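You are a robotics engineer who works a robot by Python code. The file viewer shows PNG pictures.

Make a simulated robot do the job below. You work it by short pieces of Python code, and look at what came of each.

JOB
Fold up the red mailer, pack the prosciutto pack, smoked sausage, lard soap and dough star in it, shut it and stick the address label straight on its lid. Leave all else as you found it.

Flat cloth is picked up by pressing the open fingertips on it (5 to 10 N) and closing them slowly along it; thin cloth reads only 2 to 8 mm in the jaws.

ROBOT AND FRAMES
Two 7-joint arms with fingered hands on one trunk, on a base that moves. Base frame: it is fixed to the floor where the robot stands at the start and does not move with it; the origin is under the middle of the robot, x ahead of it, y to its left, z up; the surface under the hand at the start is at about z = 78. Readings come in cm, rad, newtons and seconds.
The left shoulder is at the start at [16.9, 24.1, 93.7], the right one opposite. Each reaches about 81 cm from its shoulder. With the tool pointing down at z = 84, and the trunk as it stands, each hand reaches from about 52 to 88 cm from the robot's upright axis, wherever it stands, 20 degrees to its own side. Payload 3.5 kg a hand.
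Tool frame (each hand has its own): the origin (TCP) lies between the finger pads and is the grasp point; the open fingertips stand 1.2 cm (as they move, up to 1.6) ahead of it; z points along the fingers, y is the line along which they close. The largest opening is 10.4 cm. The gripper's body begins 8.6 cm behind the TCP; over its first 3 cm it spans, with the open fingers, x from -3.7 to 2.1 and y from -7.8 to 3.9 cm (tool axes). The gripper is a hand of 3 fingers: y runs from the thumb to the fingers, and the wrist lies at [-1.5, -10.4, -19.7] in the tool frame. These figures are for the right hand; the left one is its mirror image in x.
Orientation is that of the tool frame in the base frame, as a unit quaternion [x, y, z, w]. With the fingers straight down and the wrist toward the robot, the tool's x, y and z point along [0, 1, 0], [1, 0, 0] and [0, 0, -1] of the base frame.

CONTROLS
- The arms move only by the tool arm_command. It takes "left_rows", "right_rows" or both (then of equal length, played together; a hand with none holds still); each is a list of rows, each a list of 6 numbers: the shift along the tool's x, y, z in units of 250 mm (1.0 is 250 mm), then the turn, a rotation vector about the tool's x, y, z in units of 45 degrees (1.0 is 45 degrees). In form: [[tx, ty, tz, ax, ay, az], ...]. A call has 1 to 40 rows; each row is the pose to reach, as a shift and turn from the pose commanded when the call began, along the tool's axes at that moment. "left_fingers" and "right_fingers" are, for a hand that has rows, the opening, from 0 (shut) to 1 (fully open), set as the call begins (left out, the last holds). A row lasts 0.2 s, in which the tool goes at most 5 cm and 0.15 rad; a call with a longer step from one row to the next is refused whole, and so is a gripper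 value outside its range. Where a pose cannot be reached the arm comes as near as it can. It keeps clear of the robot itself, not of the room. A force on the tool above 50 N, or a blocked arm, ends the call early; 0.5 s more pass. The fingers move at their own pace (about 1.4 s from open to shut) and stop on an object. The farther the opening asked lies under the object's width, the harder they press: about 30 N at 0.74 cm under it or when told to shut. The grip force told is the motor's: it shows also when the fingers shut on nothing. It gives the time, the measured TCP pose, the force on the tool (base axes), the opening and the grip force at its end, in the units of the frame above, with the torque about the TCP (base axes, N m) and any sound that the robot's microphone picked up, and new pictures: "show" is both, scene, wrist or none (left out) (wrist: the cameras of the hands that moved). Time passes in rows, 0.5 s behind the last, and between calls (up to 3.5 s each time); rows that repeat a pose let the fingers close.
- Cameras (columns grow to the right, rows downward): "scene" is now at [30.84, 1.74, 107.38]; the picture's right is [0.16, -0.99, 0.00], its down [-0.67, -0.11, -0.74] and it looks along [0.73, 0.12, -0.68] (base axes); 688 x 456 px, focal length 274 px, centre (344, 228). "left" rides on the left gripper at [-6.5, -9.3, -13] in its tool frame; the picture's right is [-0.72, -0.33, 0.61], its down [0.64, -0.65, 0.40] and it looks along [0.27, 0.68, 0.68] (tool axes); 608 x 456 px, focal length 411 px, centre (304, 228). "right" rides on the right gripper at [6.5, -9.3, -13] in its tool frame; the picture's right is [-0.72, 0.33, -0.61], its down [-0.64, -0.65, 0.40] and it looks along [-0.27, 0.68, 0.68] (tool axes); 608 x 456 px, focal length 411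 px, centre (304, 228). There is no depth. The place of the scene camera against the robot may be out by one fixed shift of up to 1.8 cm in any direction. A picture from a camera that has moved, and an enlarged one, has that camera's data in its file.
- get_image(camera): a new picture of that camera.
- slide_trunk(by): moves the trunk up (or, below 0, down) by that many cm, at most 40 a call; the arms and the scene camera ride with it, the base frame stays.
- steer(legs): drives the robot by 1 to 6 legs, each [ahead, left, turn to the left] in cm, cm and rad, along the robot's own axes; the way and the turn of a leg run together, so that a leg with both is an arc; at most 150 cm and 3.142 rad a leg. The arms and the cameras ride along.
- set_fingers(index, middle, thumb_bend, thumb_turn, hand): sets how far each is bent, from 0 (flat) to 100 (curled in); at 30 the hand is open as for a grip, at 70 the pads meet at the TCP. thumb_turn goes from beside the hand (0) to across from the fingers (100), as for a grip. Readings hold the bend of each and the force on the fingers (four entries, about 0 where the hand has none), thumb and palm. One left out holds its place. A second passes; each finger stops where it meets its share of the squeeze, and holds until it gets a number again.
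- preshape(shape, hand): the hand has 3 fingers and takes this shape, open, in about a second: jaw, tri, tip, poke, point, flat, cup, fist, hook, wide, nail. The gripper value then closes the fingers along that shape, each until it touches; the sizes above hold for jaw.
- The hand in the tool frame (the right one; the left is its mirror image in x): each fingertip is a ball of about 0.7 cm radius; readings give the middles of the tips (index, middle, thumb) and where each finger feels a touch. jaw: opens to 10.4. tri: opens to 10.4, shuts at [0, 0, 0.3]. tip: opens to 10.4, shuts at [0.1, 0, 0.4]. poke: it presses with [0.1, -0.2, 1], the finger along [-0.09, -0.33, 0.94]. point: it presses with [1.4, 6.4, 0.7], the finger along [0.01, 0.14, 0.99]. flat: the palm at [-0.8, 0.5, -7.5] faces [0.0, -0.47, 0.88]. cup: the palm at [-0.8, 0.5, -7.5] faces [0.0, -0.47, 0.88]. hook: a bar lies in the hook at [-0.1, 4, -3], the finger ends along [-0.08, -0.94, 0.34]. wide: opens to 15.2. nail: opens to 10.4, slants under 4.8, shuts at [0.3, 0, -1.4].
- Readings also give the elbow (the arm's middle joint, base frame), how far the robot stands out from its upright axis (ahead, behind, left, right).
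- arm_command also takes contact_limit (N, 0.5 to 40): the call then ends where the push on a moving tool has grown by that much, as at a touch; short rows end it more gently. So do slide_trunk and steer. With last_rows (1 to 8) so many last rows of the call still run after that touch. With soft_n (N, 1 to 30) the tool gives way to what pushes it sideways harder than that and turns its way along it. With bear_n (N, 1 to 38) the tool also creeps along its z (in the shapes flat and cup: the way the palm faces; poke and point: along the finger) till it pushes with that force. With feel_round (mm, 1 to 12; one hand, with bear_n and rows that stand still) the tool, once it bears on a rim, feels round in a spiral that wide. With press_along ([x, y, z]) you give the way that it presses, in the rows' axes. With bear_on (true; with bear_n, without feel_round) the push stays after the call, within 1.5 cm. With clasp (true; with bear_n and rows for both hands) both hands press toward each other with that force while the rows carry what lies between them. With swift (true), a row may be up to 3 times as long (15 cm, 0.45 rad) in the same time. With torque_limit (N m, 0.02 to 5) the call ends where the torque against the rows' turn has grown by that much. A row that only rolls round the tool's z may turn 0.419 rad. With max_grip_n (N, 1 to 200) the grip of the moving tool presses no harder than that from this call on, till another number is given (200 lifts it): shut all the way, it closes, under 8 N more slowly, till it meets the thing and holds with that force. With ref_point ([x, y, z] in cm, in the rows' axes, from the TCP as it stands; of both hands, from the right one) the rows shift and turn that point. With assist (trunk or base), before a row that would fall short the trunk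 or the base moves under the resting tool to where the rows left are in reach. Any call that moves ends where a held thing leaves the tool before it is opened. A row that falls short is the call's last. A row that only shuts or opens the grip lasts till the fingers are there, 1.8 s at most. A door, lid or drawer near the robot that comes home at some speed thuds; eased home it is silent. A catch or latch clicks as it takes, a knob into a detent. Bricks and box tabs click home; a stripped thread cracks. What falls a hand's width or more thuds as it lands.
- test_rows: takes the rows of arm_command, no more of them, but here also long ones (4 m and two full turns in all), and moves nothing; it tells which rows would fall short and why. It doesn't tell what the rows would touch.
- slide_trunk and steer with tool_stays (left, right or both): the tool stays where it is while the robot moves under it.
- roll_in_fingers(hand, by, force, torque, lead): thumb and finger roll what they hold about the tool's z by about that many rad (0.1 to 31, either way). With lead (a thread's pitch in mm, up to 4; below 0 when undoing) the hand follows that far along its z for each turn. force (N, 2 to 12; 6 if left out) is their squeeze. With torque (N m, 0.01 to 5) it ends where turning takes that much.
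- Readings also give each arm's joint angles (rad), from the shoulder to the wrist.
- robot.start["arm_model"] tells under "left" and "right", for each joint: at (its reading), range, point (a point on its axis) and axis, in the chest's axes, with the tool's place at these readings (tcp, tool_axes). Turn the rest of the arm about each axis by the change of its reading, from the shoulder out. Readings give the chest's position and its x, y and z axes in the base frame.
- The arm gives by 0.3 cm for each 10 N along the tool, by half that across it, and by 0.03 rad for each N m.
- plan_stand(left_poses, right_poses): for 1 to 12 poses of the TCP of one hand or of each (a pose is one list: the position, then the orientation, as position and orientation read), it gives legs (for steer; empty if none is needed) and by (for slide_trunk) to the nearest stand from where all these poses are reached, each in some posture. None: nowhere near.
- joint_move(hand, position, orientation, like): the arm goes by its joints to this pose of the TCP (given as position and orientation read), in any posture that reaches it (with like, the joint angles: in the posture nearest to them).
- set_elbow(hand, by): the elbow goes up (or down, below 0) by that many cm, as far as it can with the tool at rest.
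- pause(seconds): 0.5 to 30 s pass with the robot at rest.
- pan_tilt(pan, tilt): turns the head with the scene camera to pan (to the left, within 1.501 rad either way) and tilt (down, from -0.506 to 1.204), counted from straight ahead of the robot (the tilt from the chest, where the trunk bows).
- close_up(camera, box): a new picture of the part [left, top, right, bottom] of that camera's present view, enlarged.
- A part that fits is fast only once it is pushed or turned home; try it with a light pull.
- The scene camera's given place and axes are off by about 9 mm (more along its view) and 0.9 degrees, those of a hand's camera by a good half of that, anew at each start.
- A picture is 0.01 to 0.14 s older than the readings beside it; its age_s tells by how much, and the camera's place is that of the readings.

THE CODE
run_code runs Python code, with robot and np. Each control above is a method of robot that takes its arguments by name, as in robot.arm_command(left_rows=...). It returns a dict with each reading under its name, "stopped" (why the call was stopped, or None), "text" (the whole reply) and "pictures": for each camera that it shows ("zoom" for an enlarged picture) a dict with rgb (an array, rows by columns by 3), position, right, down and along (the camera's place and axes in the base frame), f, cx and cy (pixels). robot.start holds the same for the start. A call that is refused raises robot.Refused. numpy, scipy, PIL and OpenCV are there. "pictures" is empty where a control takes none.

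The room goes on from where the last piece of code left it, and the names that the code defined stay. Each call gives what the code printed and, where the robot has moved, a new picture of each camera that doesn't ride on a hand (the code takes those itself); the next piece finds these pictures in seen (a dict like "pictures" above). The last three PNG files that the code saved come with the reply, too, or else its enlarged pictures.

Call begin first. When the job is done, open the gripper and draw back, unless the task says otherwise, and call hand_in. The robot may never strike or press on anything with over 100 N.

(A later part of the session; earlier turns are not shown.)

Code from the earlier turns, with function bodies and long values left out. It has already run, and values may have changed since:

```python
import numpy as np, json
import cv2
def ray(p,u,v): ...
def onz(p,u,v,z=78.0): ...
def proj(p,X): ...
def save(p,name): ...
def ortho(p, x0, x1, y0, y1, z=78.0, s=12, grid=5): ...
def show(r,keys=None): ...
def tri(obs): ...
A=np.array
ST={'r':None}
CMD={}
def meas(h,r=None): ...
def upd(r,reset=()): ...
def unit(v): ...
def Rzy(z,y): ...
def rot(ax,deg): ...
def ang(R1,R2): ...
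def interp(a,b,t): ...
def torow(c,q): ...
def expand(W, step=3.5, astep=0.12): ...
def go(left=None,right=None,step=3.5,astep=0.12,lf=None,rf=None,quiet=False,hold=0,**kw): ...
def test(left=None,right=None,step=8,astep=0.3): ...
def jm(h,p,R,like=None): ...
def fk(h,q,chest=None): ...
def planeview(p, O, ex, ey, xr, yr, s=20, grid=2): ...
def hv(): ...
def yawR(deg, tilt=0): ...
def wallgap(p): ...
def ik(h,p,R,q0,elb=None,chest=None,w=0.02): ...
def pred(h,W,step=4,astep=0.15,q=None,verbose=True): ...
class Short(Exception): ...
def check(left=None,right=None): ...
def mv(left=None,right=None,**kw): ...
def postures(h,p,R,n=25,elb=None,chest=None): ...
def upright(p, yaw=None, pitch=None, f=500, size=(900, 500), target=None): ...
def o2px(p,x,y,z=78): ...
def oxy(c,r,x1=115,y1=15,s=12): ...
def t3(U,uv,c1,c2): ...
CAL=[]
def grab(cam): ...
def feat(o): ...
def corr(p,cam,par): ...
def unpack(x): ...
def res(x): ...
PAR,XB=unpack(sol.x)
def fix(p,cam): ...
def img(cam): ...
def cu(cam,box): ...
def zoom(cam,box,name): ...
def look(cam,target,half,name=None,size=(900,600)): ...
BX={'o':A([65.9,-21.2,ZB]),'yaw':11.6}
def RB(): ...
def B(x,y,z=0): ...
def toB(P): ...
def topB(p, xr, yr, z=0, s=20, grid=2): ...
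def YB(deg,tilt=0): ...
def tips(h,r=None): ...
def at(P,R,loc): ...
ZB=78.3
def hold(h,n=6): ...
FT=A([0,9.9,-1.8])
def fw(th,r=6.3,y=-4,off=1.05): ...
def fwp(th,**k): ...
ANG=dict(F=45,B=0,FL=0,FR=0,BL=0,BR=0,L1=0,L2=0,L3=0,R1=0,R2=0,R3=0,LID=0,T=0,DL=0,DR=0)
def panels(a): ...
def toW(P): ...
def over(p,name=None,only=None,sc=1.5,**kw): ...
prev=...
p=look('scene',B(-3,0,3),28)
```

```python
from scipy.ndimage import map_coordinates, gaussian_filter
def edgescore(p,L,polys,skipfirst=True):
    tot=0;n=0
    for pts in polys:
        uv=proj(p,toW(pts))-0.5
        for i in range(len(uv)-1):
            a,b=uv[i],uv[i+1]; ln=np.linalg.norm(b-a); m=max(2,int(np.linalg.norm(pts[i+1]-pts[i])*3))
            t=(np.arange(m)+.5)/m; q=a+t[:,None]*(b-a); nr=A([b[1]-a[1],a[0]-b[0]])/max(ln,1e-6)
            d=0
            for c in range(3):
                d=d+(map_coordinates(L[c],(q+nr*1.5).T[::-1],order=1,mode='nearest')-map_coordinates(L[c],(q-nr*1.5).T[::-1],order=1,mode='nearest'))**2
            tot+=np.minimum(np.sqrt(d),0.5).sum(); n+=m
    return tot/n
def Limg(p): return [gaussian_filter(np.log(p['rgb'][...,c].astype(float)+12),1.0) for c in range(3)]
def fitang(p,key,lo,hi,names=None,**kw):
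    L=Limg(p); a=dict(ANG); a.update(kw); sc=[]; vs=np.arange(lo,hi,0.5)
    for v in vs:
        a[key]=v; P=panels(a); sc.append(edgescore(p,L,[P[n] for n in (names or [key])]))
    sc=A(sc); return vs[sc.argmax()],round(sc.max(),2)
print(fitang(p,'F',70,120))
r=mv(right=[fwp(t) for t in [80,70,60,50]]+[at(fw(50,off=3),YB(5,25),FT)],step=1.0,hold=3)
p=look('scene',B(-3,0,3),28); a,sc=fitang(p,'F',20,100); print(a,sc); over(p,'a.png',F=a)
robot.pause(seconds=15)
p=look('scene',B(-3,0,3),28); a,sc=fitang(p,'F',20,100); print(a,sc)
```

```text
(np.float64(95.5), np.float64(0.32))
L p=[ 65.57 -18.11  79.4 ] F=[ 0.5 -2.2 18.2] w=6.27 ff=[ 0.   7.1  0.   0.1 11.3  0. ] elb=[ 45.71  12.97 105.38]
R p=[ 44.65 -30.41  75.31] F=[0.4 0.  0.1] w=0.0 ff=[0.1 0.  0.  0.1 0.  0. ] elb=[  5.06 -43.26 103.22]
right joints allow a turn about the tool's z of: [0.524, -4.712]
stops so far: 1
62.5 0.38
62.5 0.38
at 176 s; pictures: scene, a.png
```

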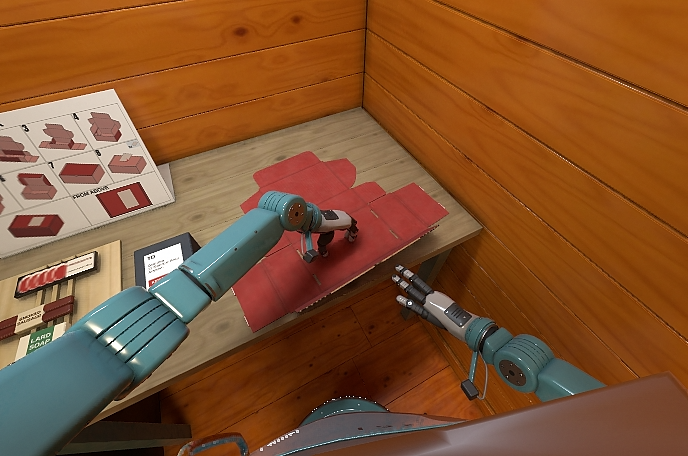

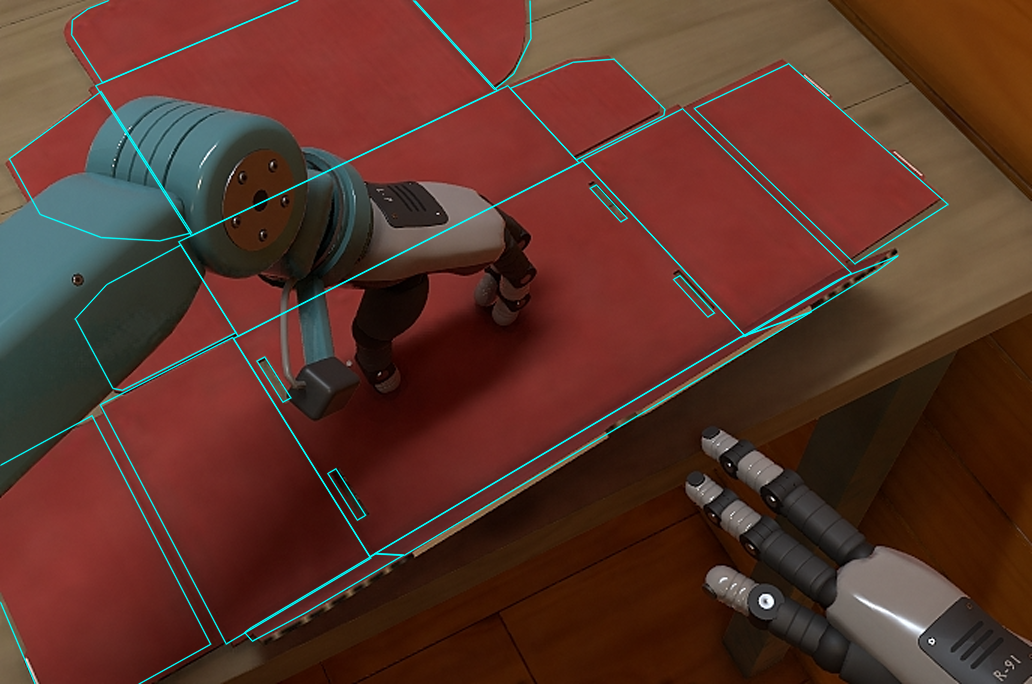

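```python
def foldF(th):
    r=mv(right=[fwp(t) for t in list(np.arange(55,th,5))+[th]],step=1.0,quiet=True,hold=3); print(th,r['right_force'],r['right_finger forces'],r['left_force'])
    p=look('scene',B(-3,0,3),28); a,sc=fitang(p,'F',80,150); print('held',a,sc); over(p,'b.png',F=a)
    r=mv(right=[fwp(t) for t in np.arange(th,68,-8)]+[at(fw(70,off=3),YB(5,25),FT)],step=1.2,hold=2,quiet=True)
    p=look('scene',B(-3,0,3),28); a,sc=fitang(p,'F',50,110); print('free',a,sc); over(p,'a.png',F=a); ANG['F']=a
foldF(113)
```

```text
113 [-2.9, -0.7, 0.7] [0.1, 3.0, 0.1, 0.0, 0.0, 0.0] [1.5, 0.3, 17.8]
held 114.5 0.31
free 63.5 0.4
at 183 s; pictures: scene, b.png, a.png
```

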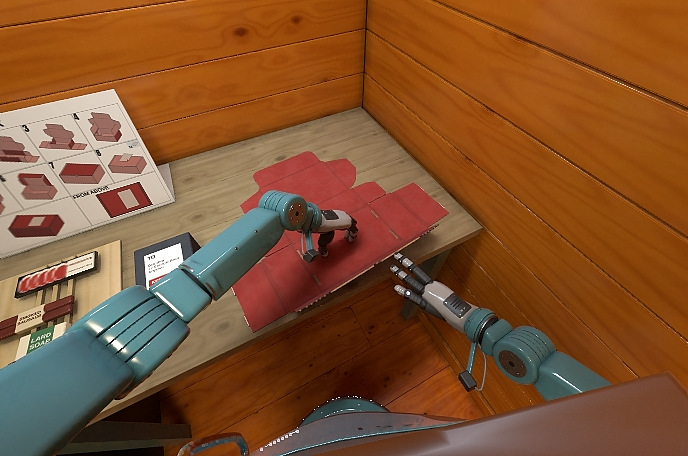

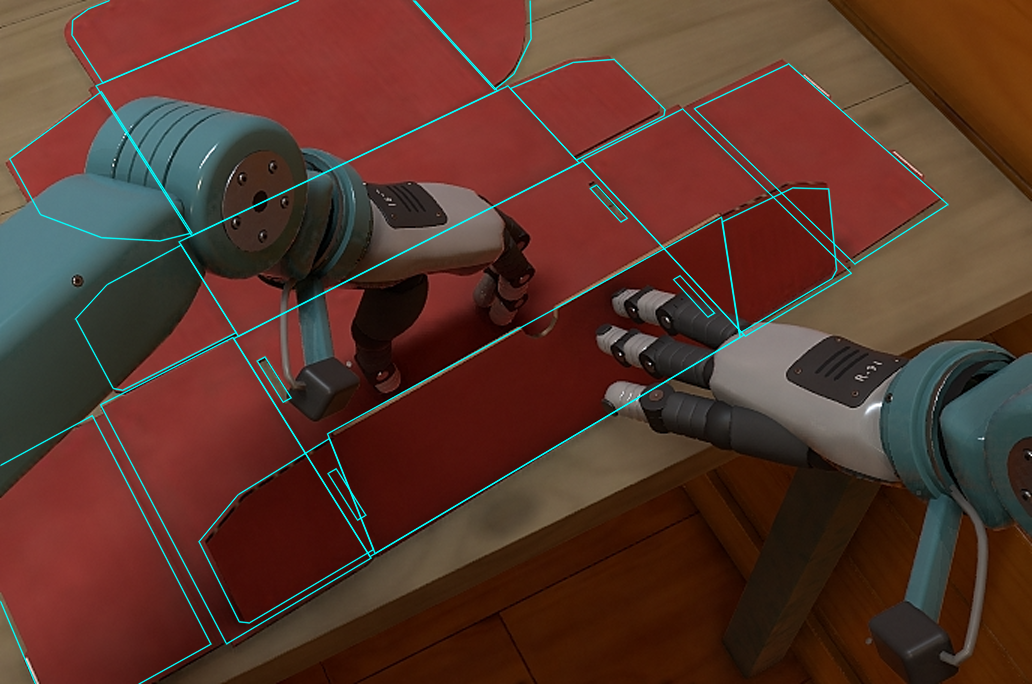

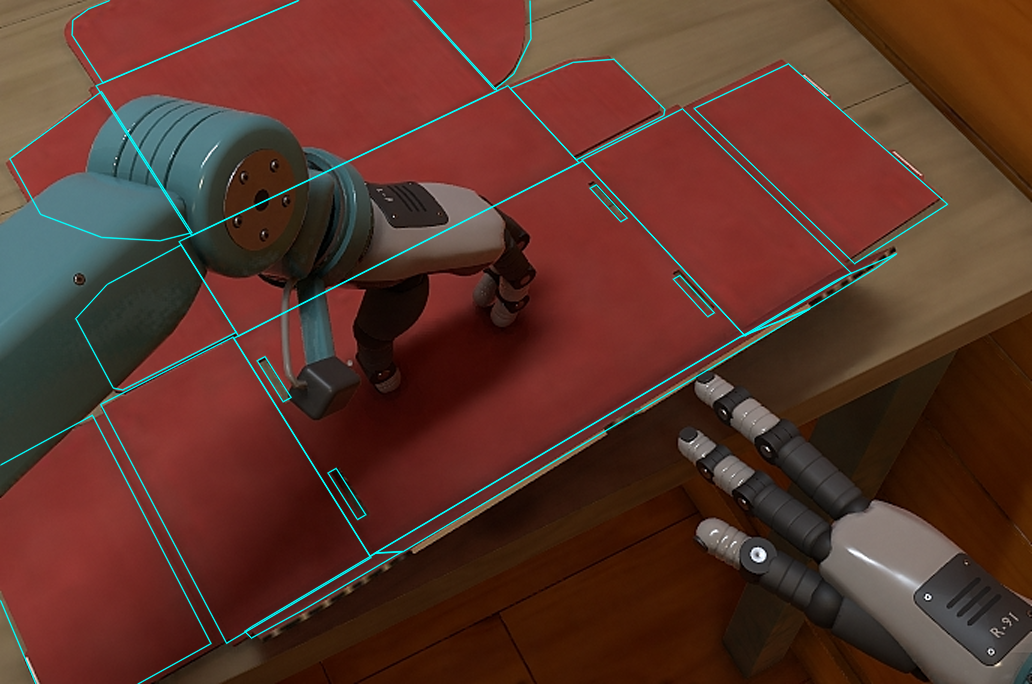

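```python
def foldF(th,dw=0):
    r=mv(right=[fwp(t) for t in list(np.arange(60,th,5))+[th]],step=1.0,quiet=True,hold=3); print(th,r['right_force'],r['right_finger forces'],r['left_force'])
    p=look('scene',B(-3,0,3),28); a,sc=fitang(p,'F',80,150); print('held',a,sc); over(p,'b.png',F=a)
    for i in range(dw):
        r=robot.pause(seconds=3); print(r['right_force'],r['right_finger forces'])
    for t in np.arange(th-10,55,-10):
        r=mv(right=[fwp(t)],step=1.2,hold=3,quiet=True); print(t,r['right_force'],r['right_finger forces'][:2])
    r=mv(right=[at(fw(65,off=3),YB(5,25),FT)],step=1.2,hold=2,quiet=True)
    p=look('scene',B(-3,0,3),28); a,sc=fitang(p,'F',50,110); print('free',a,sc); over(p,'a.png',F=a); ANG['F']=a
foldF(130,4)
```

```text
130 [1.8, 0.5, 7.4] [0.0, 9.4, 0.0, 0.1, 0.0, 0.1] [1.2, -0.7, 17.4]
held 126.0 0.3
[2.3, 1.3, 6.3] [0.1, 8.3, 0.1, 0.0, 0.0, 0.0]
[2.9, 1.3, 6.8] [0.0, 9.4, 0.0, 0.0, 0.0, 0.1]
[3.0, 0.5, 7.1] [0.0, 8.6, 0.0, 0.1, 0.0, 0.0]
[3.7, 1.3, 7.0] [0.0, 8.9, 0.0, 0.0, 0.0, 0.1]
120 [1.6, 0.8, 6.8] [0.0, 8.7]
110 [1.2, -0.1, 7.4] [0.1, 8.4]
100 [1.4, -0.4, 8.1] [0.0, 8.7]
90 [1.0, -0.4, 9.5] [0.0, 9.4]
80 [-0.6, -1.0, 10.1] [0.0, 10.0]
70 [-1.5, -0.9, 12.2] [0.0, 11.7]
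OFF right 1.16 cm 0.062 rad
L p=[ 65.53 -18.14  79.52] F=[ 2.1 -1.1 17.1] w=6.23 ff=[ 0.   6.4  0.   0.  10.6  0. ] elb=[ 46.24  13.09 105.17]
R p=[ 47.2  -29.66  78.53] F=[-4.  -1.8 15.2] w=0.0 ff=[ 0.  14.8  0.1  0.   0.   0. ] elb=[  5.16 -42.17 102.43]
right joints allow a turn about the tool's z of: [0.524, -4.712]
stops so far: 1
60 [-4.0, -1.8, 15.2] [0.0, 14.8]
free 56.5 0.34
at 209 s; pictures: scene, b.png, a.png
```

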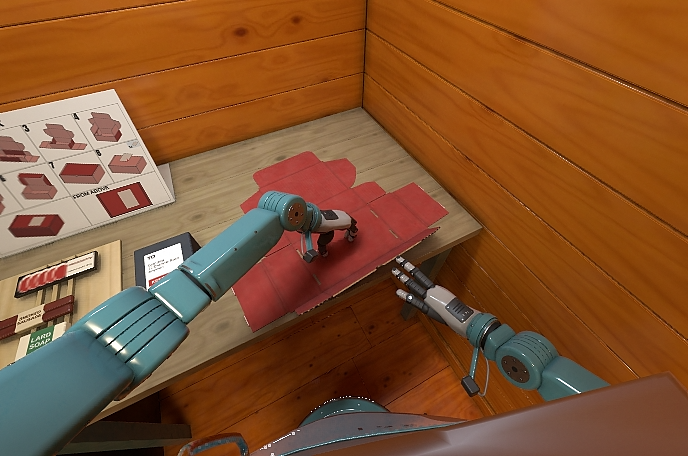

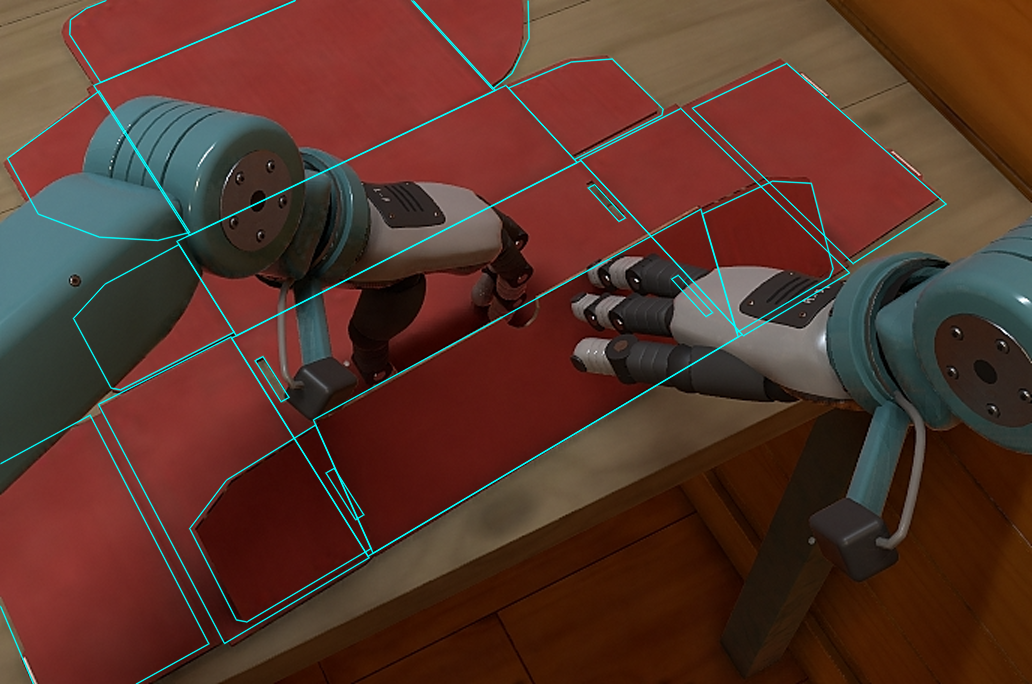

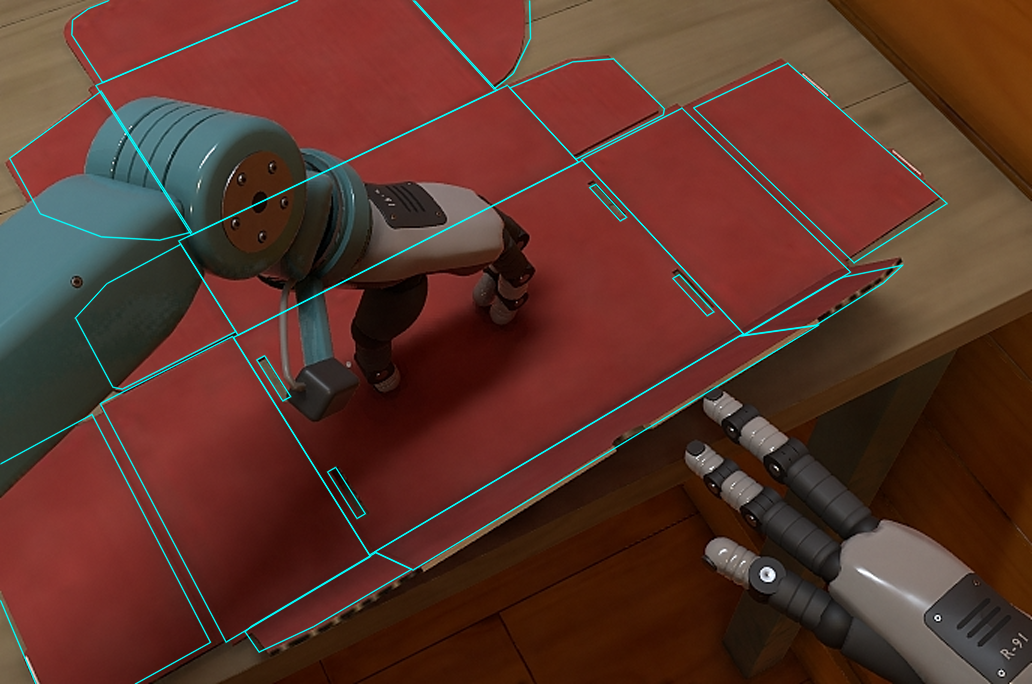

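```python
print(ST['r']['right_fingertips'],ST['r']['right_bend'])
def logF(r,t):
    T=toB(tips('right',r))[:2]; d=T-[-7.9,0,0]; F=A(r['right_force'])@RB()
    print(t,'tip r',np.hypot(d[:,0],d[:,2]),'ang',np.degrees(np.arctan2(d[:,2],-d[:,0])),'F',F,r['right_finger forces'][:2],r['right_bend'][:2])
r=mv(right=[fwp(45,r=4.8,off=2.0)],step=1.0,quiet=True,hold=2); logF(r,'start')
for t in [55,70,85,100,110,120]:
    r=mv(right=[fwp(t,r=4.8)],step=0.6,quiet=True,hold=3); logF(r,t)
p=look('scene',B(-3,0,3),28); a,sc=fitang(p,'F',80,150); print('held',a,sc); over(p,'b.png',F=a)
```

```text
[[1.08, 9.37, -2.11], [-1.05, 10.97, -2.33], [4.04, 5.65, -4.67]] [1.0, 0.0, 32.0, 0.0]
OFF right 1.81 cm 0.074 rad
L p=[ 65.58 -18.04  79.46] F=[ 3.1  3.2 18.9] w=6.1 ff=[ 0.2  6.2  0.   0.1 12.1  0.1] elb=[ 45.69  13.07 105.28]
R p=[ 45.35 -29.89  72.73] F=[-10.3  -1.2  -5.4] w=0.0 ff=[ 0.  11.2  0.   0.   0.   0. ] elb=[  6.86 -42.83 102.37]
right joints allow a turn about the tool's z of: [0.524, -4.712]
stops so far: 1
start tip r [6.1  5.08] ang [-1.01 -9.14] F [-10.31   1.09  -5.4 ] [0.0, 11.2] [1.0, 6.0]
55 tip r [5.68 5.17] ang [44.09 58.26] F [ 0.99  0.29 -0.1 ] [0.1, 0.1] [1.0, 0.0]
70 tip r [5.85 5.59] ang [58.25 72.28] F [1.05 0.58 0.  ] [0.1, 0.2] [1.0, 0.0]
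85 tip r [5.82 5.77] ang [70.43 85.31] F [-0.45 -0.62 -0.3 ] [0.1, 1.2] [1.0, 0.0]
100 tip r [5.81 5.91] ang [82.35 97.05] F [-2.25 -0.42  0.2 ] [0.0, 1.5] [1.0, 0.0]
110 tip r [5.74 5.96] ang [ 91.37 106.1 ] F [-1.38  1.13  2.4 ] [0.0, 1.8] [1.0, 0.0]
120 tip r [5.81 6.09] ang [ 99.98 114.05] F [-3.67  0.11  1.  ] [0.0, 2.9] [1.0, 0.0]
held 124.5 0.19
at 219 s; pictures: scene, b.png
```

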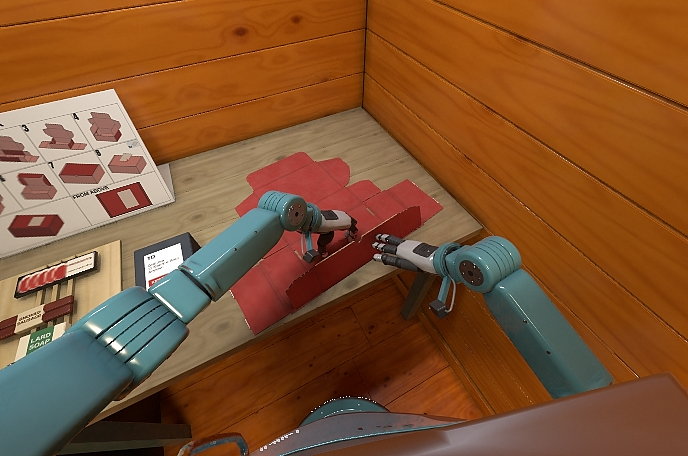

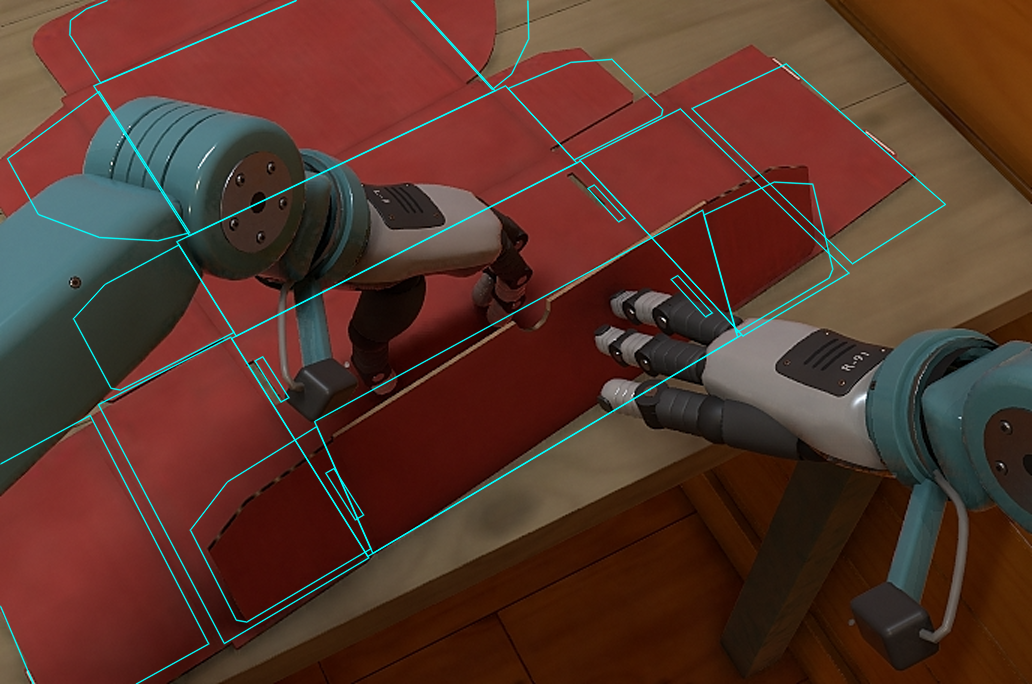

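```python
from scipy.optimize import minimize
def go(left=None,right=None,step=3.5,astep=0.12,lf=None,rf=None,quiet=False,hold=0,**kw):
    W={}
    if left is not None: W['left']=list(left) if isinstance(left,list) else [left]
    if right is not None: W['right']=list(right) if isinstance(right,list) else [right]
    P=expand(W,step,astep); hs=list(P)
    for h in hs: P[h]+= [P[h][-1]]*hold
    N=len(P[hs[0]])
    for s in range(0,N,40):
        a=dict(kw)
        for h in hs: a[h+'_rows']=[torow(CMD[h],q) for q in P[h][s:s+40]]
        if s==0:
            if lf is not None: a['left_fingers']=float(lf)
            if rf is not None: a['right_fingers']=float(rf)
        r=robot.arm_command(**a); ST['r']=r
        bad=False
        for h in hs:
            tgt=P[h][s:s+40][-1]; m=meas(h,r)
            e=np.linalg.norm(m[0]-tgt[0]); ea=ang(m[1],tgt[1])
            free=np.linalg.norm(r[h+'_force'])<2.0 and max(r[h+'_finger forces'])<0.4
            if r['stopped'] or 'bear_n' in kw or 'soft_n' in kw: CMD[h]=m
            elif (h+' hand out of reach') in r['text']: CMD[h]=m; bad=True
            elif free and (e>0.45 or ea>0.025): CMD[h]=m; print('resync',h,'%.2f %.3f'%(e,ea))
            else:
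                CMD[h]=tgt
                if e>0.8 or ea>0.06: print('OFF (kept)',h,'%.2f cm %.3f rad'%(e,ea))
        if r['stopped'] or bad: break
    if not quiet or r['stopped'] or bad: show(r)
    if r['stopped'] and 'contact_limit' not in kw and 'torque_limit' not in kw and not kw.get('_ok'): raise Short('stopped')
    if bad: raise Short('out of reach')
    return r
def fitpose(p,names,keys=(),rng_=(1.5,1.5,6),verbose=True):
    L=Limg(p); Lb=[gaussian_filter(x,2.5) for x in L]; o0=BX['o'].copy(); y0=BX['yaw']; a=dict(ANG); P0=panels(a)
    def f(x,L_):
        BX['o']=o0+[x[0],x[1],0]; BX['yaw']=y0+x[2]*3
        for k,v in zip(keys,x[3:]): a[k]=ANG[k]+v*6
        P=panels(a) if keys else P0
        return -edgescore(p,L_,[P[n] for n in names])
    best=[]
    for dx in np.linspace(-rng_[0],rng_[0],7):
        for dy in np.linspace(-rng_[1],rng_[1],7):
            for dw in np.linspace(-rng_[2],rng_[2],9)/3:
                x=np.r_[dx,dy,dw,np.zeros(len(keys))]; best.append((f(x,Lb),tuple(x)))
    best.sort(); sols=[]
    for sc,x in best[:3]:
        x=A(x)
        for L_ in (Lb,L):
            s=minimize(f,x,args=(L_,),method='Nelder-Mead',options=dict(initial_simplex=np.vstack([x,x+0.25*np.eye(len(x))]),xatol=0.01,fatol=1e-4)); x=s.x
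        sols.append((s.fun,tuple(x)))
    sols.sort(); x=A(sols[0][1]); f(x,L)
    for k in keys: ANG[k]=a[k]
    if verbose: print('fit',BX['o'],round(BX['yaw'],2),{k:round(ANG[k],1) for k in keys},'score %.2f'%-sols[0][0])
print('offset',meas('right')[0]-CMD['right'][0],ang(meas('right')[1],CMD['right'][1]))
CMD['right']=meas('right')
ANG['F']=117
p=look('scene',B(0,0,3),36)
fitpose(p,['L1','L3','R1','R3','BR','DR','T','slotL2','slotR2'])
a,sc=fitang(p,'F',80,150,names=['F','FL','FR']); print(a,sc); over(p,'b.png',F=a)
for i in range(3):
    r=robot.pause(seconds=3); print(r['right_force'],r['right_finger forces'])
P0,R0=CMD['right']
for d in [1,2,3,4,5,6]:
    r=mv(right=(P0+RB()@A([-d,0,0.15*d]),R0),step=0.6,hold=2,quiet=True); logF(r,d)
p=look('scene',B(-3,0,3),28); a,sc=fitang(p,'F',50,110,names=['F','FL','FR']); print('free',a,sc); over(p,'a.png',F=a); ANG['F']=a
```

```text
offset [ 0.3  -0.19  0.56] 0.02269217592804605
fit [ 66.14 -20.41  78.3 ] 16.53 {} score 0.38
114.0 0.37
[-2.4, 0.3, 0.3] [0.0, 1.9, 0.0, 0.0, 0.2, 0.0]
[-2.1, 0.3, 0.7] [0.1, 1.9, 0.1, 0.1, 0.0, 0.1]
[-1.1, -1.2, 1.9] [0.0, 2.4, 0.0, 0.1, 0.0, 0.0]
1 tip r [5.91 5.53] ang [80.29 92.77] F [-1.99 -0.03  0.  ] [0.0, 1.3] [2.0, 0.0]
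2 tip r [6.26 6.01] ang [72.37 84.33] F [-0.41  0.02 -0.9 ] [0.0, 0.7] [1.0, 1.0]
3 tip r [6.66 6.15] ang [65.26 76.3 ] F [-0.86  0.98 -0.4 ] [0.1, 0.0] [1.0, 0.0]
4 tip r [7.29 6.62] ang [58.09 67.57] F [0.22 0.04 0.3 ] [0.0, 0.0] [1.0, 0.0]
5 tip r [7.92 7.14] ang [53.03 61.24] F [-0.18 -0.26 -0.2 ] [0.1, 0.1] [1.0, 0.0]
6 tip r [8.77 7.9 ] ang [48.8  55.72] F [-0.91 -0.25 -0.8 ] [0.0, 0.0] [1.0, 0.0]
free 68.0 0.42
at 235 s; pictures: scene, b.png, a.png
```

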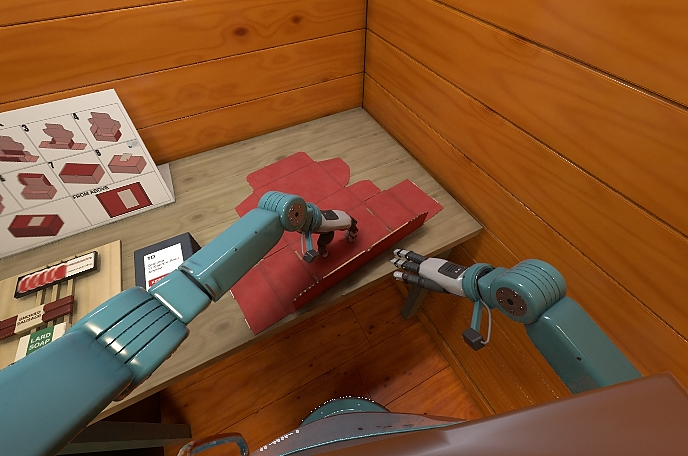

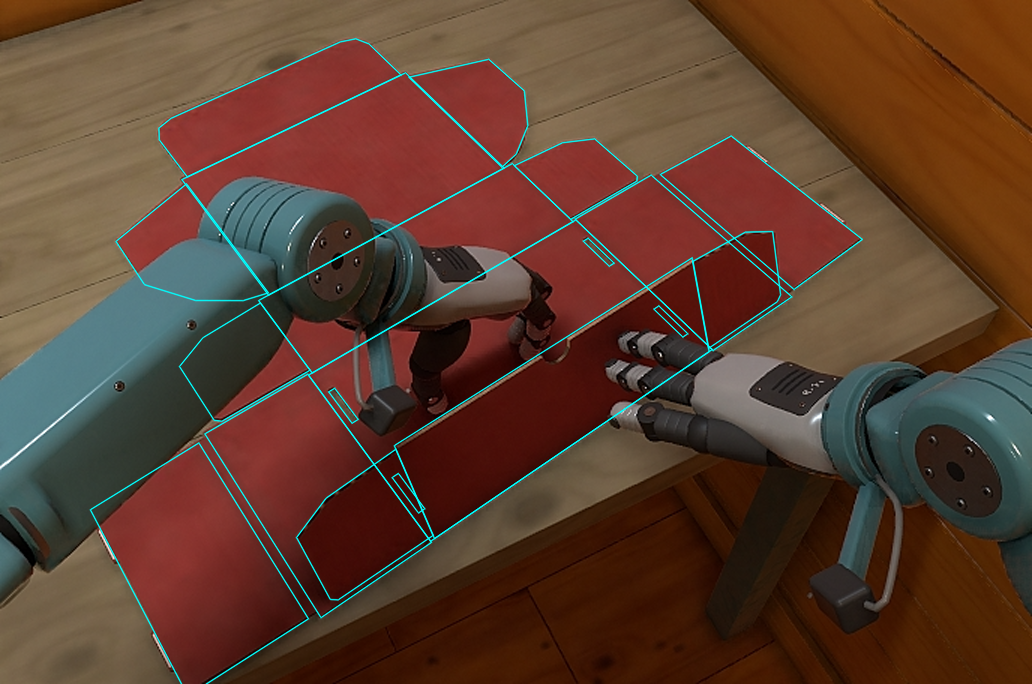

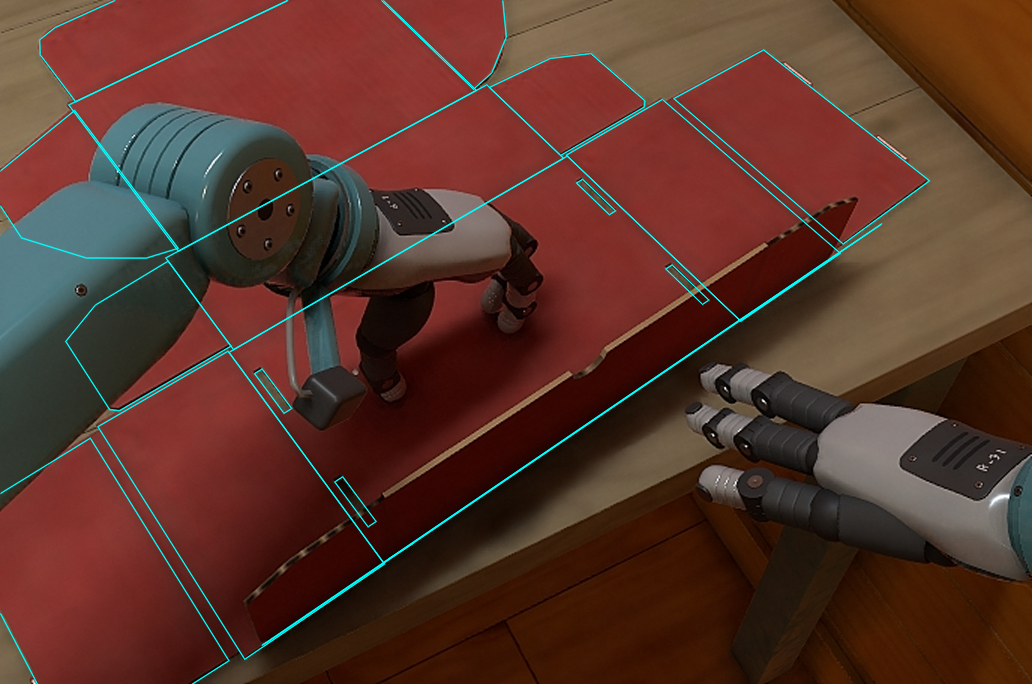

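```python
a,sc=fitang(p,'F',75,110,names=['F','FL','FR']); print('free',a,sc); over(p,'a.png',F=a); ANG['F']=a
robot.pause(seconds=20)
p=look('scene',B(-3,0,3),28); print(fitang(p,'F',75,110,names=['F','FL','FR']))
pl=img('left'); pr=img('right'); over(pr,'b.png'); print(fitang(pr,'F',75,110,names=['F','FL']))
```

```text
free 84.5 0.4
(np.float64(85.5), np.float64(0.41))
(np.float64(80.0), np.float64(0.16))
at 255 s; pictures: scene, a.png, b.png
```

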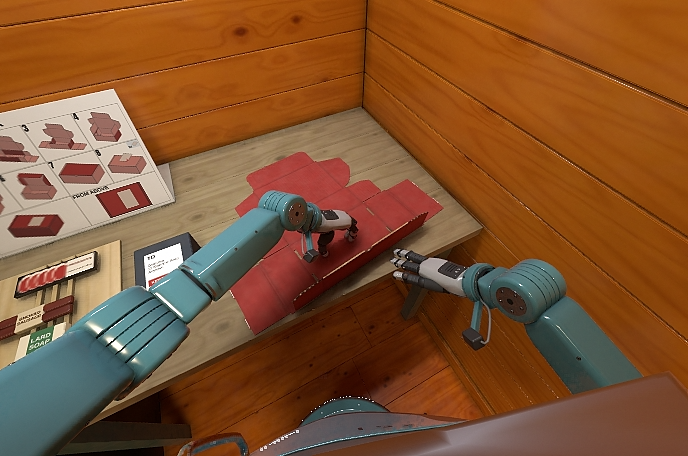

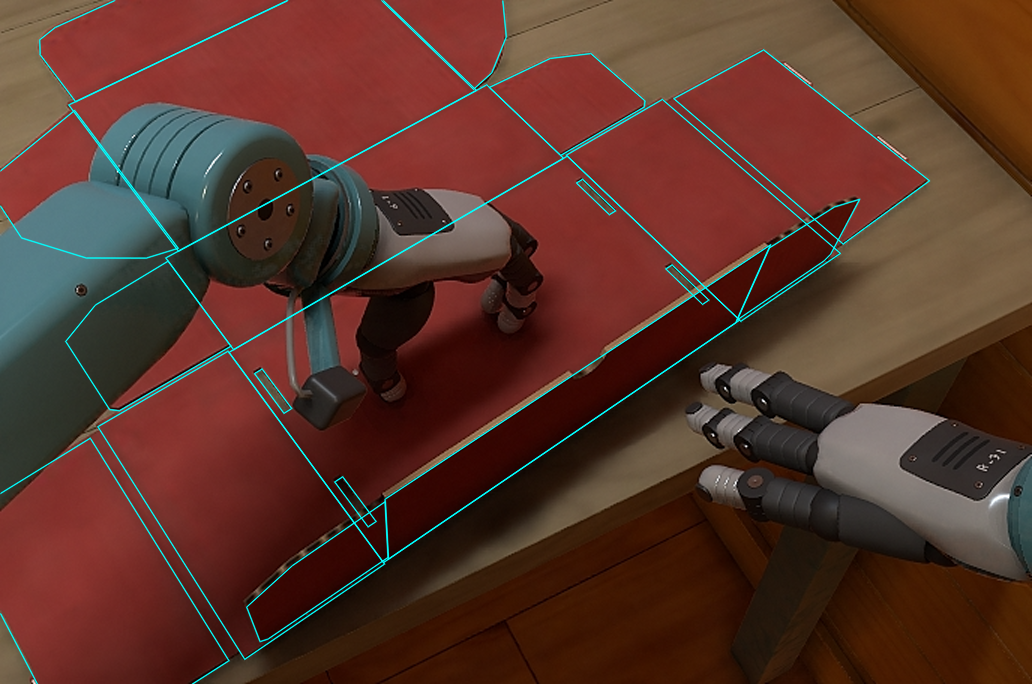

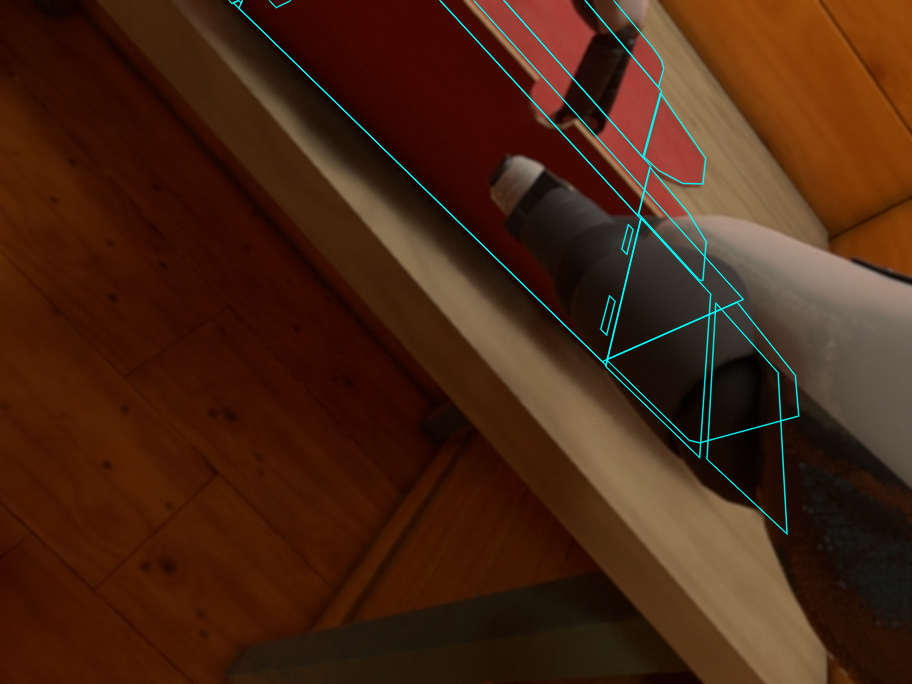

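```python
def panels(a):
    def H(p,ax,deg):
        p=A(p,float)+[0,0,-0.15]; T=np.eye(4); R=rot(ax,deg); T[:3,:3]=R; T[:3,3]=p-R@p; return T
    P={}; I=np.eye(4); TR={}
    def add(n,T,pts): P[n]=(np.c_[A(pts,float),np.full(len(pts),-0.05),np.ones(len(pts))]@T.T)[:,:3]; TR[n]=T
    add('base',I,[(-7.9,-12.35),(-7.9,12.35),(7.9,12.35),(7.9,-12.35)])
    TF=H([-7.9,0,0],[0,1,0],a['F']); add('F',TF,[(-7.9,-12.05),(-16.1,-12.05),(-16.1,12.05),(-7.9,12.05)])
    TB=H([7.9,0,0],[0,-1,0],a['B']); add('B',TB,[(7.9,-12.05),(16.1,-12.05),(16.1,12.05),(7.9,12.05)])
    TL=TB@H([16.1,0,0],[0,-1,0],a['LID']); add('LID',TL,[(16.1,-11.2),(31.4,-11.2),(31.4,11.2),(16.1,11.2)])
    TT=TL@H([31.4,0,0],[0,-1,0],a['T']); add('T',TT,[(31.4,-10.7),(37,-10.7),(38.4,-10.1),(38.9,-8.7),(38.9,8.7),(38.4,10.1),(37,10.7),(31.4,10.7)])
    for s,n in [(1,'L'),(-1,'R')]:
        for sx,Tw,m in [(-1,TF,'F'),(1,TB,'B')]:
            add(m+n,Tw@H([0,12.05*s,0],[s,0,0],a[m+n]),[(sx*x,s*y) for x,y in [(8.2,12.05),(8.2,19.1),(8.6,19.5),(14.2,19.5),(15.5,17),(15.8,12.05)]])
            add('slot'+n+('1' if m=='F' else '2'),I,[(sx*2.6,s*11.4),(sx*5.8,s*11.4),(sx*5.8,s*11.9),(sx*2.6,s*11.9)])
        T1=H([0,12.35*s,0],[s,0,0],a[n+'1']); add(n+'1',T1,[(-8,12.35*s),(-8,20.5*s),(8,20.5*s),(8,12.35*s)])
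        T2=T1@H([0,20.5*s,0],[s,0,0],a[n+'2'])
        T3=T2@H([0,21.15*s,0],[s,0,0],a[n+'3']); add(n+'3',T3,[(-7.6,21.15*s),(-7.35,29.1*s),(7.35,29.1*s),(7.6,21.15*s)])
        add('D'+n,TL@H([0,11.1*s,0],[s,0,0],a['D'+n]),[(x,s*y) for x,y in [(16.3,11.1),(16.8,13),(19,15.9),(22.8,18.4),(28.3,18.4),(30.7,11.1)]])
    panels.TR=TR
    return P
def onp(name,x,y,z=0,**kw):
    a=dict(ANG); a.update(kw); panels(a); return toW((panels.TR[name]@[x,y,z,1])[:3])
print(fitang(p,'F',75,110,names=['F','FL','FR']))
TO=A([54.2,-23.6,78.0]); TY=6.8; RT=rot([0,0,1],TY)
def T_(x,y,z=0): return TO+RT@A([x,y,z],float)
def toT(P): return (A(P,float)-TO)@RT
P0,R0=CMD['right']
r=mv(right=[(P0+[-2,0,8],R0),at(B(-14,-14,18),YB(10,10),FT)])
# ease the hold, then drag
r=hold('left',6)
def dragpose(h,o_new,yaw_new,t=1):
    P,R=CMD[h]; Rz=rot([0,0,1],(yaw_new-BX['yaw'])*t); o=BX['o']+(A(o_new)-BX['o'])*t
    return (o+Rz@(P-BX['o']),Rz@R)
on=T_(5.9,2,0.3)
r=mv(left=dragpose('left',on,TY),step=0.5,astep=0.02,bear_n=6)
BX['o']=on; BX['yaw']=TY
p=look('scene',B(0,0,3),38); fitpose(p,['L1','L3','R1','R3','BR','DR','T','slotL2','slotR2']); over(p,'a.png'); print(toT(BX['o']))
```

```text
(np.float64(84.5), np.float64(0.39))
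L p=[ 65.47 -18.29  79.44] F=[ 0.8  0.4 19.7] w=6.15 ff=[ 0.   8.9  0.   0.1 10.6  0. ] elb=[ 45.79  12.74 105.09]
R p=[ 48.38 -41.88  93.  ] F=[-0.1  0.6 -0.3] w=0.0 ff=[0.1 0.1 0.  0.1 0.  0. ] elb=[  9.67 -47.96 104.56]
right joints allow a turn about the tool's z of: [1.92, -3.316]
stops so far: 1
L p=[ 65.38 -17.75  79.57] F=[1.6 0.2 7.4] w=6.38 ff=[0.  4.1 0.  0.1 2.3 0. ] elb=[ 45.56  13.24 104.77]
R p=[ 48.47 -41.89  93.02] F=[0.5 0.1 0. ] w=0.0 ff=[0.1 0.  0.  0.  0.1 0. ] elb=[  9.68 -48.07 104.62]
left joints allow a turn about the tool's z of: [0.349, -1.047]
stops so far: 1
L p=[ 59.69 -18.1   79.41] F=[2.7 0.4 6.3] w=6.08 ff=[0.  4.2 0.  0.  2.3 0. ] elb=[ 44.14  15.34 102.94]
R p=[ 48.47 -41.88  93.  ] F=[-0.4  1.   0.7] w=0.0 ff=[0.  0.1 0.  0.  0.  0.1] elb=[  9.68 -48.07 104.62]
left joints allow a turn about the tool's z of: [0.698, -1.047]
stops so far: 1
fit [ 61.36 -22.81  78.3 ] 4.69 {} score 0.13
[ 7.21 -0.06  0.3 ]
at 262 s; pictures: scene, a.png
```

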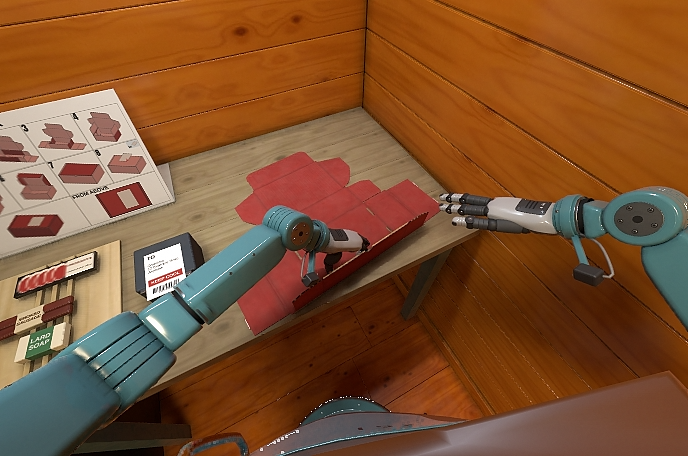

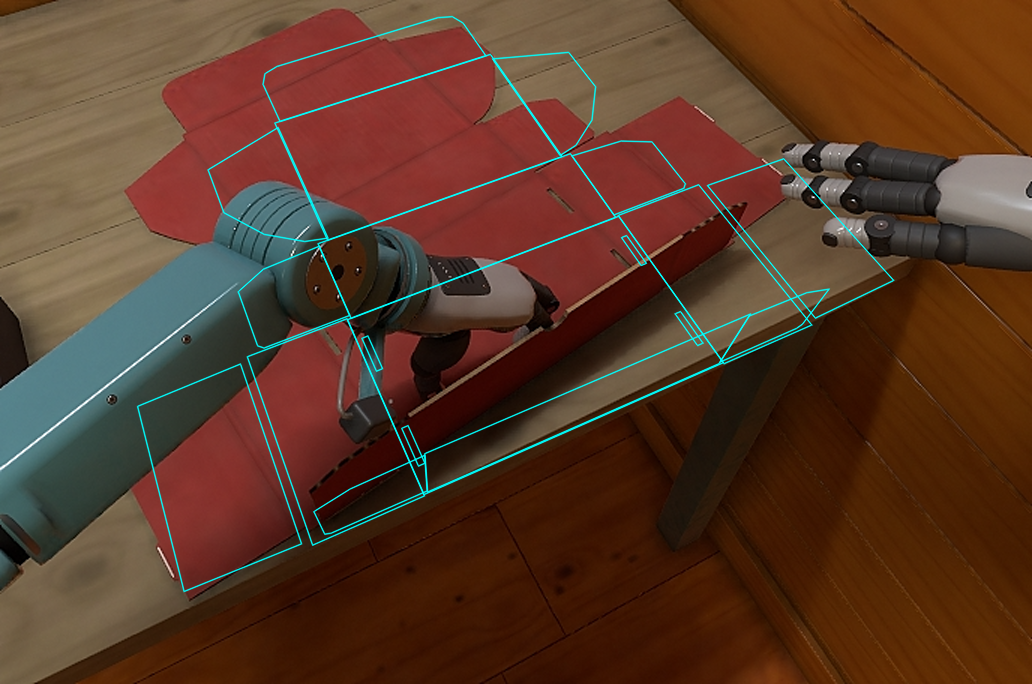

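```python
BX['o']=A([66.14,-20.41,ZB]); BX['yaw']=16.53
FLAT=['L1','L3','R1','R3','BR','DR','DL','T','slotL2','slotR2']
fitpose(p,FLAT,rng_=(0.6,0.6,2))
print(toB(tips('left')))
r=mv(left=(CMD['left'][0]+[0,0,1.2],None),quiet=True)
Rl=rot(RB()[:,1],10)@YB(-90,0)
print(Rl[:,2]@RB())
r=mv(left=(B(-4.5,1,2.0),Rl),lf=1.0,step=1,hold=4); print(toB(tips('left')))
r=mv(left=(B(-6.4,1,1.9),Rl),step=0.5); print(toB(tips('left')))
on=T_(5.9,2,0.3)
r=mv(left=dragpose('left',on,TY),step=0.4,astep=0.015)
BX['o']=on; BX['yaw']=TY
r=mv(left=(CMD['left'][0]+RB()@[3,0,0.5],None),quiet=True)
p=look('scene',B(0,0,3),38); fitpose(p,FLAT,rng_=(2,3,6)); over(p,'a.png'); print(toT(BX['o']))
```

```text
fit [ 66.28 -20.44  78.3 ] 16.74 {} score 0.35
[[-6.88  0.47  0.66]
 [-5.1   0.13  0.78]
 [-5.11  8.02  0.8 ]]
[-0.17  0.   -0.98]
L p=[ 61.52 -20.82  79.92] F=[-0.2  0.8  0.1] w=10.17 ff=[0. 0. 0. 0. 0. 0.] elb=[ 45.62  10.87 105.45]
R p=[ 48.49 -41.89  92.99] F=[ 0.2 -0.3  1.7] w=0.0 ff=[0.  0.1 0.1 0.  0.  0. ] elb=[  9.68 -48.07 104.62]
left joints allow a turn about the tool's z of: [0.349, -1.222]
stops so far: 1
[[-5.33 -4.76  1.37]
 [-3.67 -4.9   1.01]
 [-4.69  7.06  1.46]]
L p=[ 59.73 -21.34  79.91] F=[0.4 0.3 0.7] w=10.17 ff=[0. 0. 0. 0. 0. 0.] elb=[ 46.15  12.53 105.67]
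R p=[ 48.5  -41.9   92.99] F=[ 0.  -0.6  0.9] w=0.0 ff=[0.  0.1 0.  0.1 0.  0. ] elb=[  9.98 -47.57 104.59]
left joints allow a turn about the tool's z of: [0.349, -1.222]
stops so far: 1
[[-7.2  -4.74  1.36]
 [-5.53 -4.88  1.  ]
 [-6.55  7.07  1.45]]
L p=[ 53.14 -20.69  79.95] F=[-0.1 -0.6 -0.1] w=9.98 ff=[0.4 0.  0.  0.  0.  0. ] elb=[ 44.98  14.81 104.11]
R p=[ 48.5  -41.89  92.98] F=[ 0.3 -0.6  0.3] w=0.0 ff=[0.  0.1 0.  0.1 0.  0. ] elb=[  9.98 -47.57 104.59]
left joints allow a turn about the tool's z of: [0.698, -1.222]
stops so far: 1
fit [ 59.67 -19.88  78.3 ] 8.88 {} score 0.38
[5.88 3.04 0.3 ]
at 271 s; pictures: scene, a.png
```

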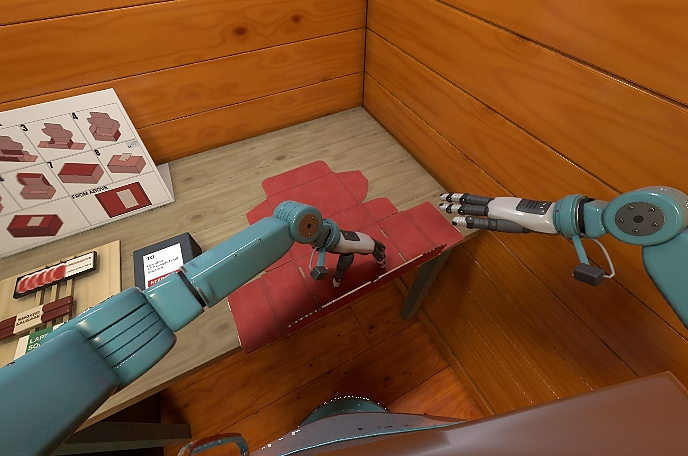

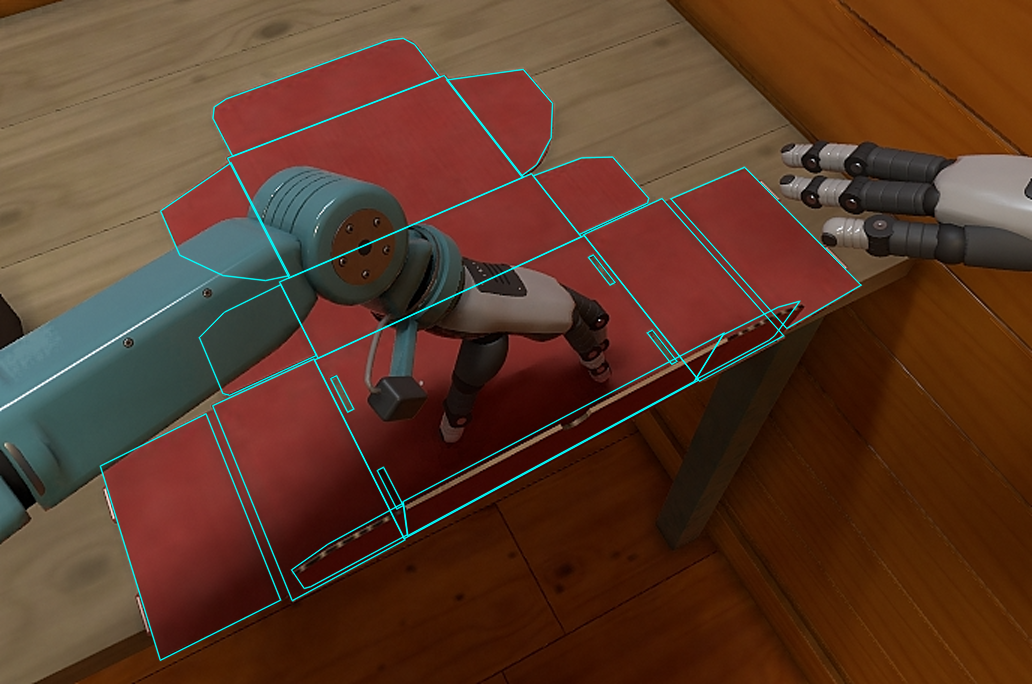

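```python
r=mv(left=[(CMD['left'][0]+[0,0,14],YB(-80,0)),([52,-2,100],yawR(-55,0))],lf=0.5)
def crop(p,target,half,sc):
    c=proj(p,target); hp=p['f']*half/((A(target)-p['position'])@p['along'])
    x0,y0=int(c[0]-hp),int(c[1]-hp*0.8); x1,y1=int(c[0]+hp),int(c[1]+hp*0.8)
    x0=max(x0,0);y0=max(y0,0)
    q=dict(p); q['rgb']=cv2.resize(p['rgb'][y0:y1,x0:x1],None,fx=sc,fy=sc,interpolation=cv2.INTER_CUBIC); q['f']=p['f']*sc; q['cx']=(p['cx']-x0)*sc; q['cy']=(p['cy']-y0)*sc
    return q
D1=crop(corr(CAL[0],'scene',PAR['scene']),[72,20,84],12,5); save(D1,'a.png')
D2=crop(corr(CAL[11],'scene',PAR['scene']),[72,20,84],12,7); save(D2,'b.png')
D3=crop(corr(CAL[8],'right',PAR['right']),[72,20,84],14,2); save(D3,'c.png')
```

```text
L p=[51.92 -2.09 99.92] F=[0.4 0.5 0. ] w=5.16 ff=[0.  0.  0.  0.1 0.1 0.1] elb=[ 45.72  33.03 109.  ]
R p=[ 48.48 -41.98  92.97] F=[-0.5  0.2 -0.9] w=0.0 ff=[0.  0.1 0.  0.  0.1 0. ] elb=[  9.52 -47.74 104.59]
left joints allow a turn about the tool's z of: [3.84, -0.698]
stops so far: 1
at 273 s; pictures: scene, a.png, b.png, c.png
```

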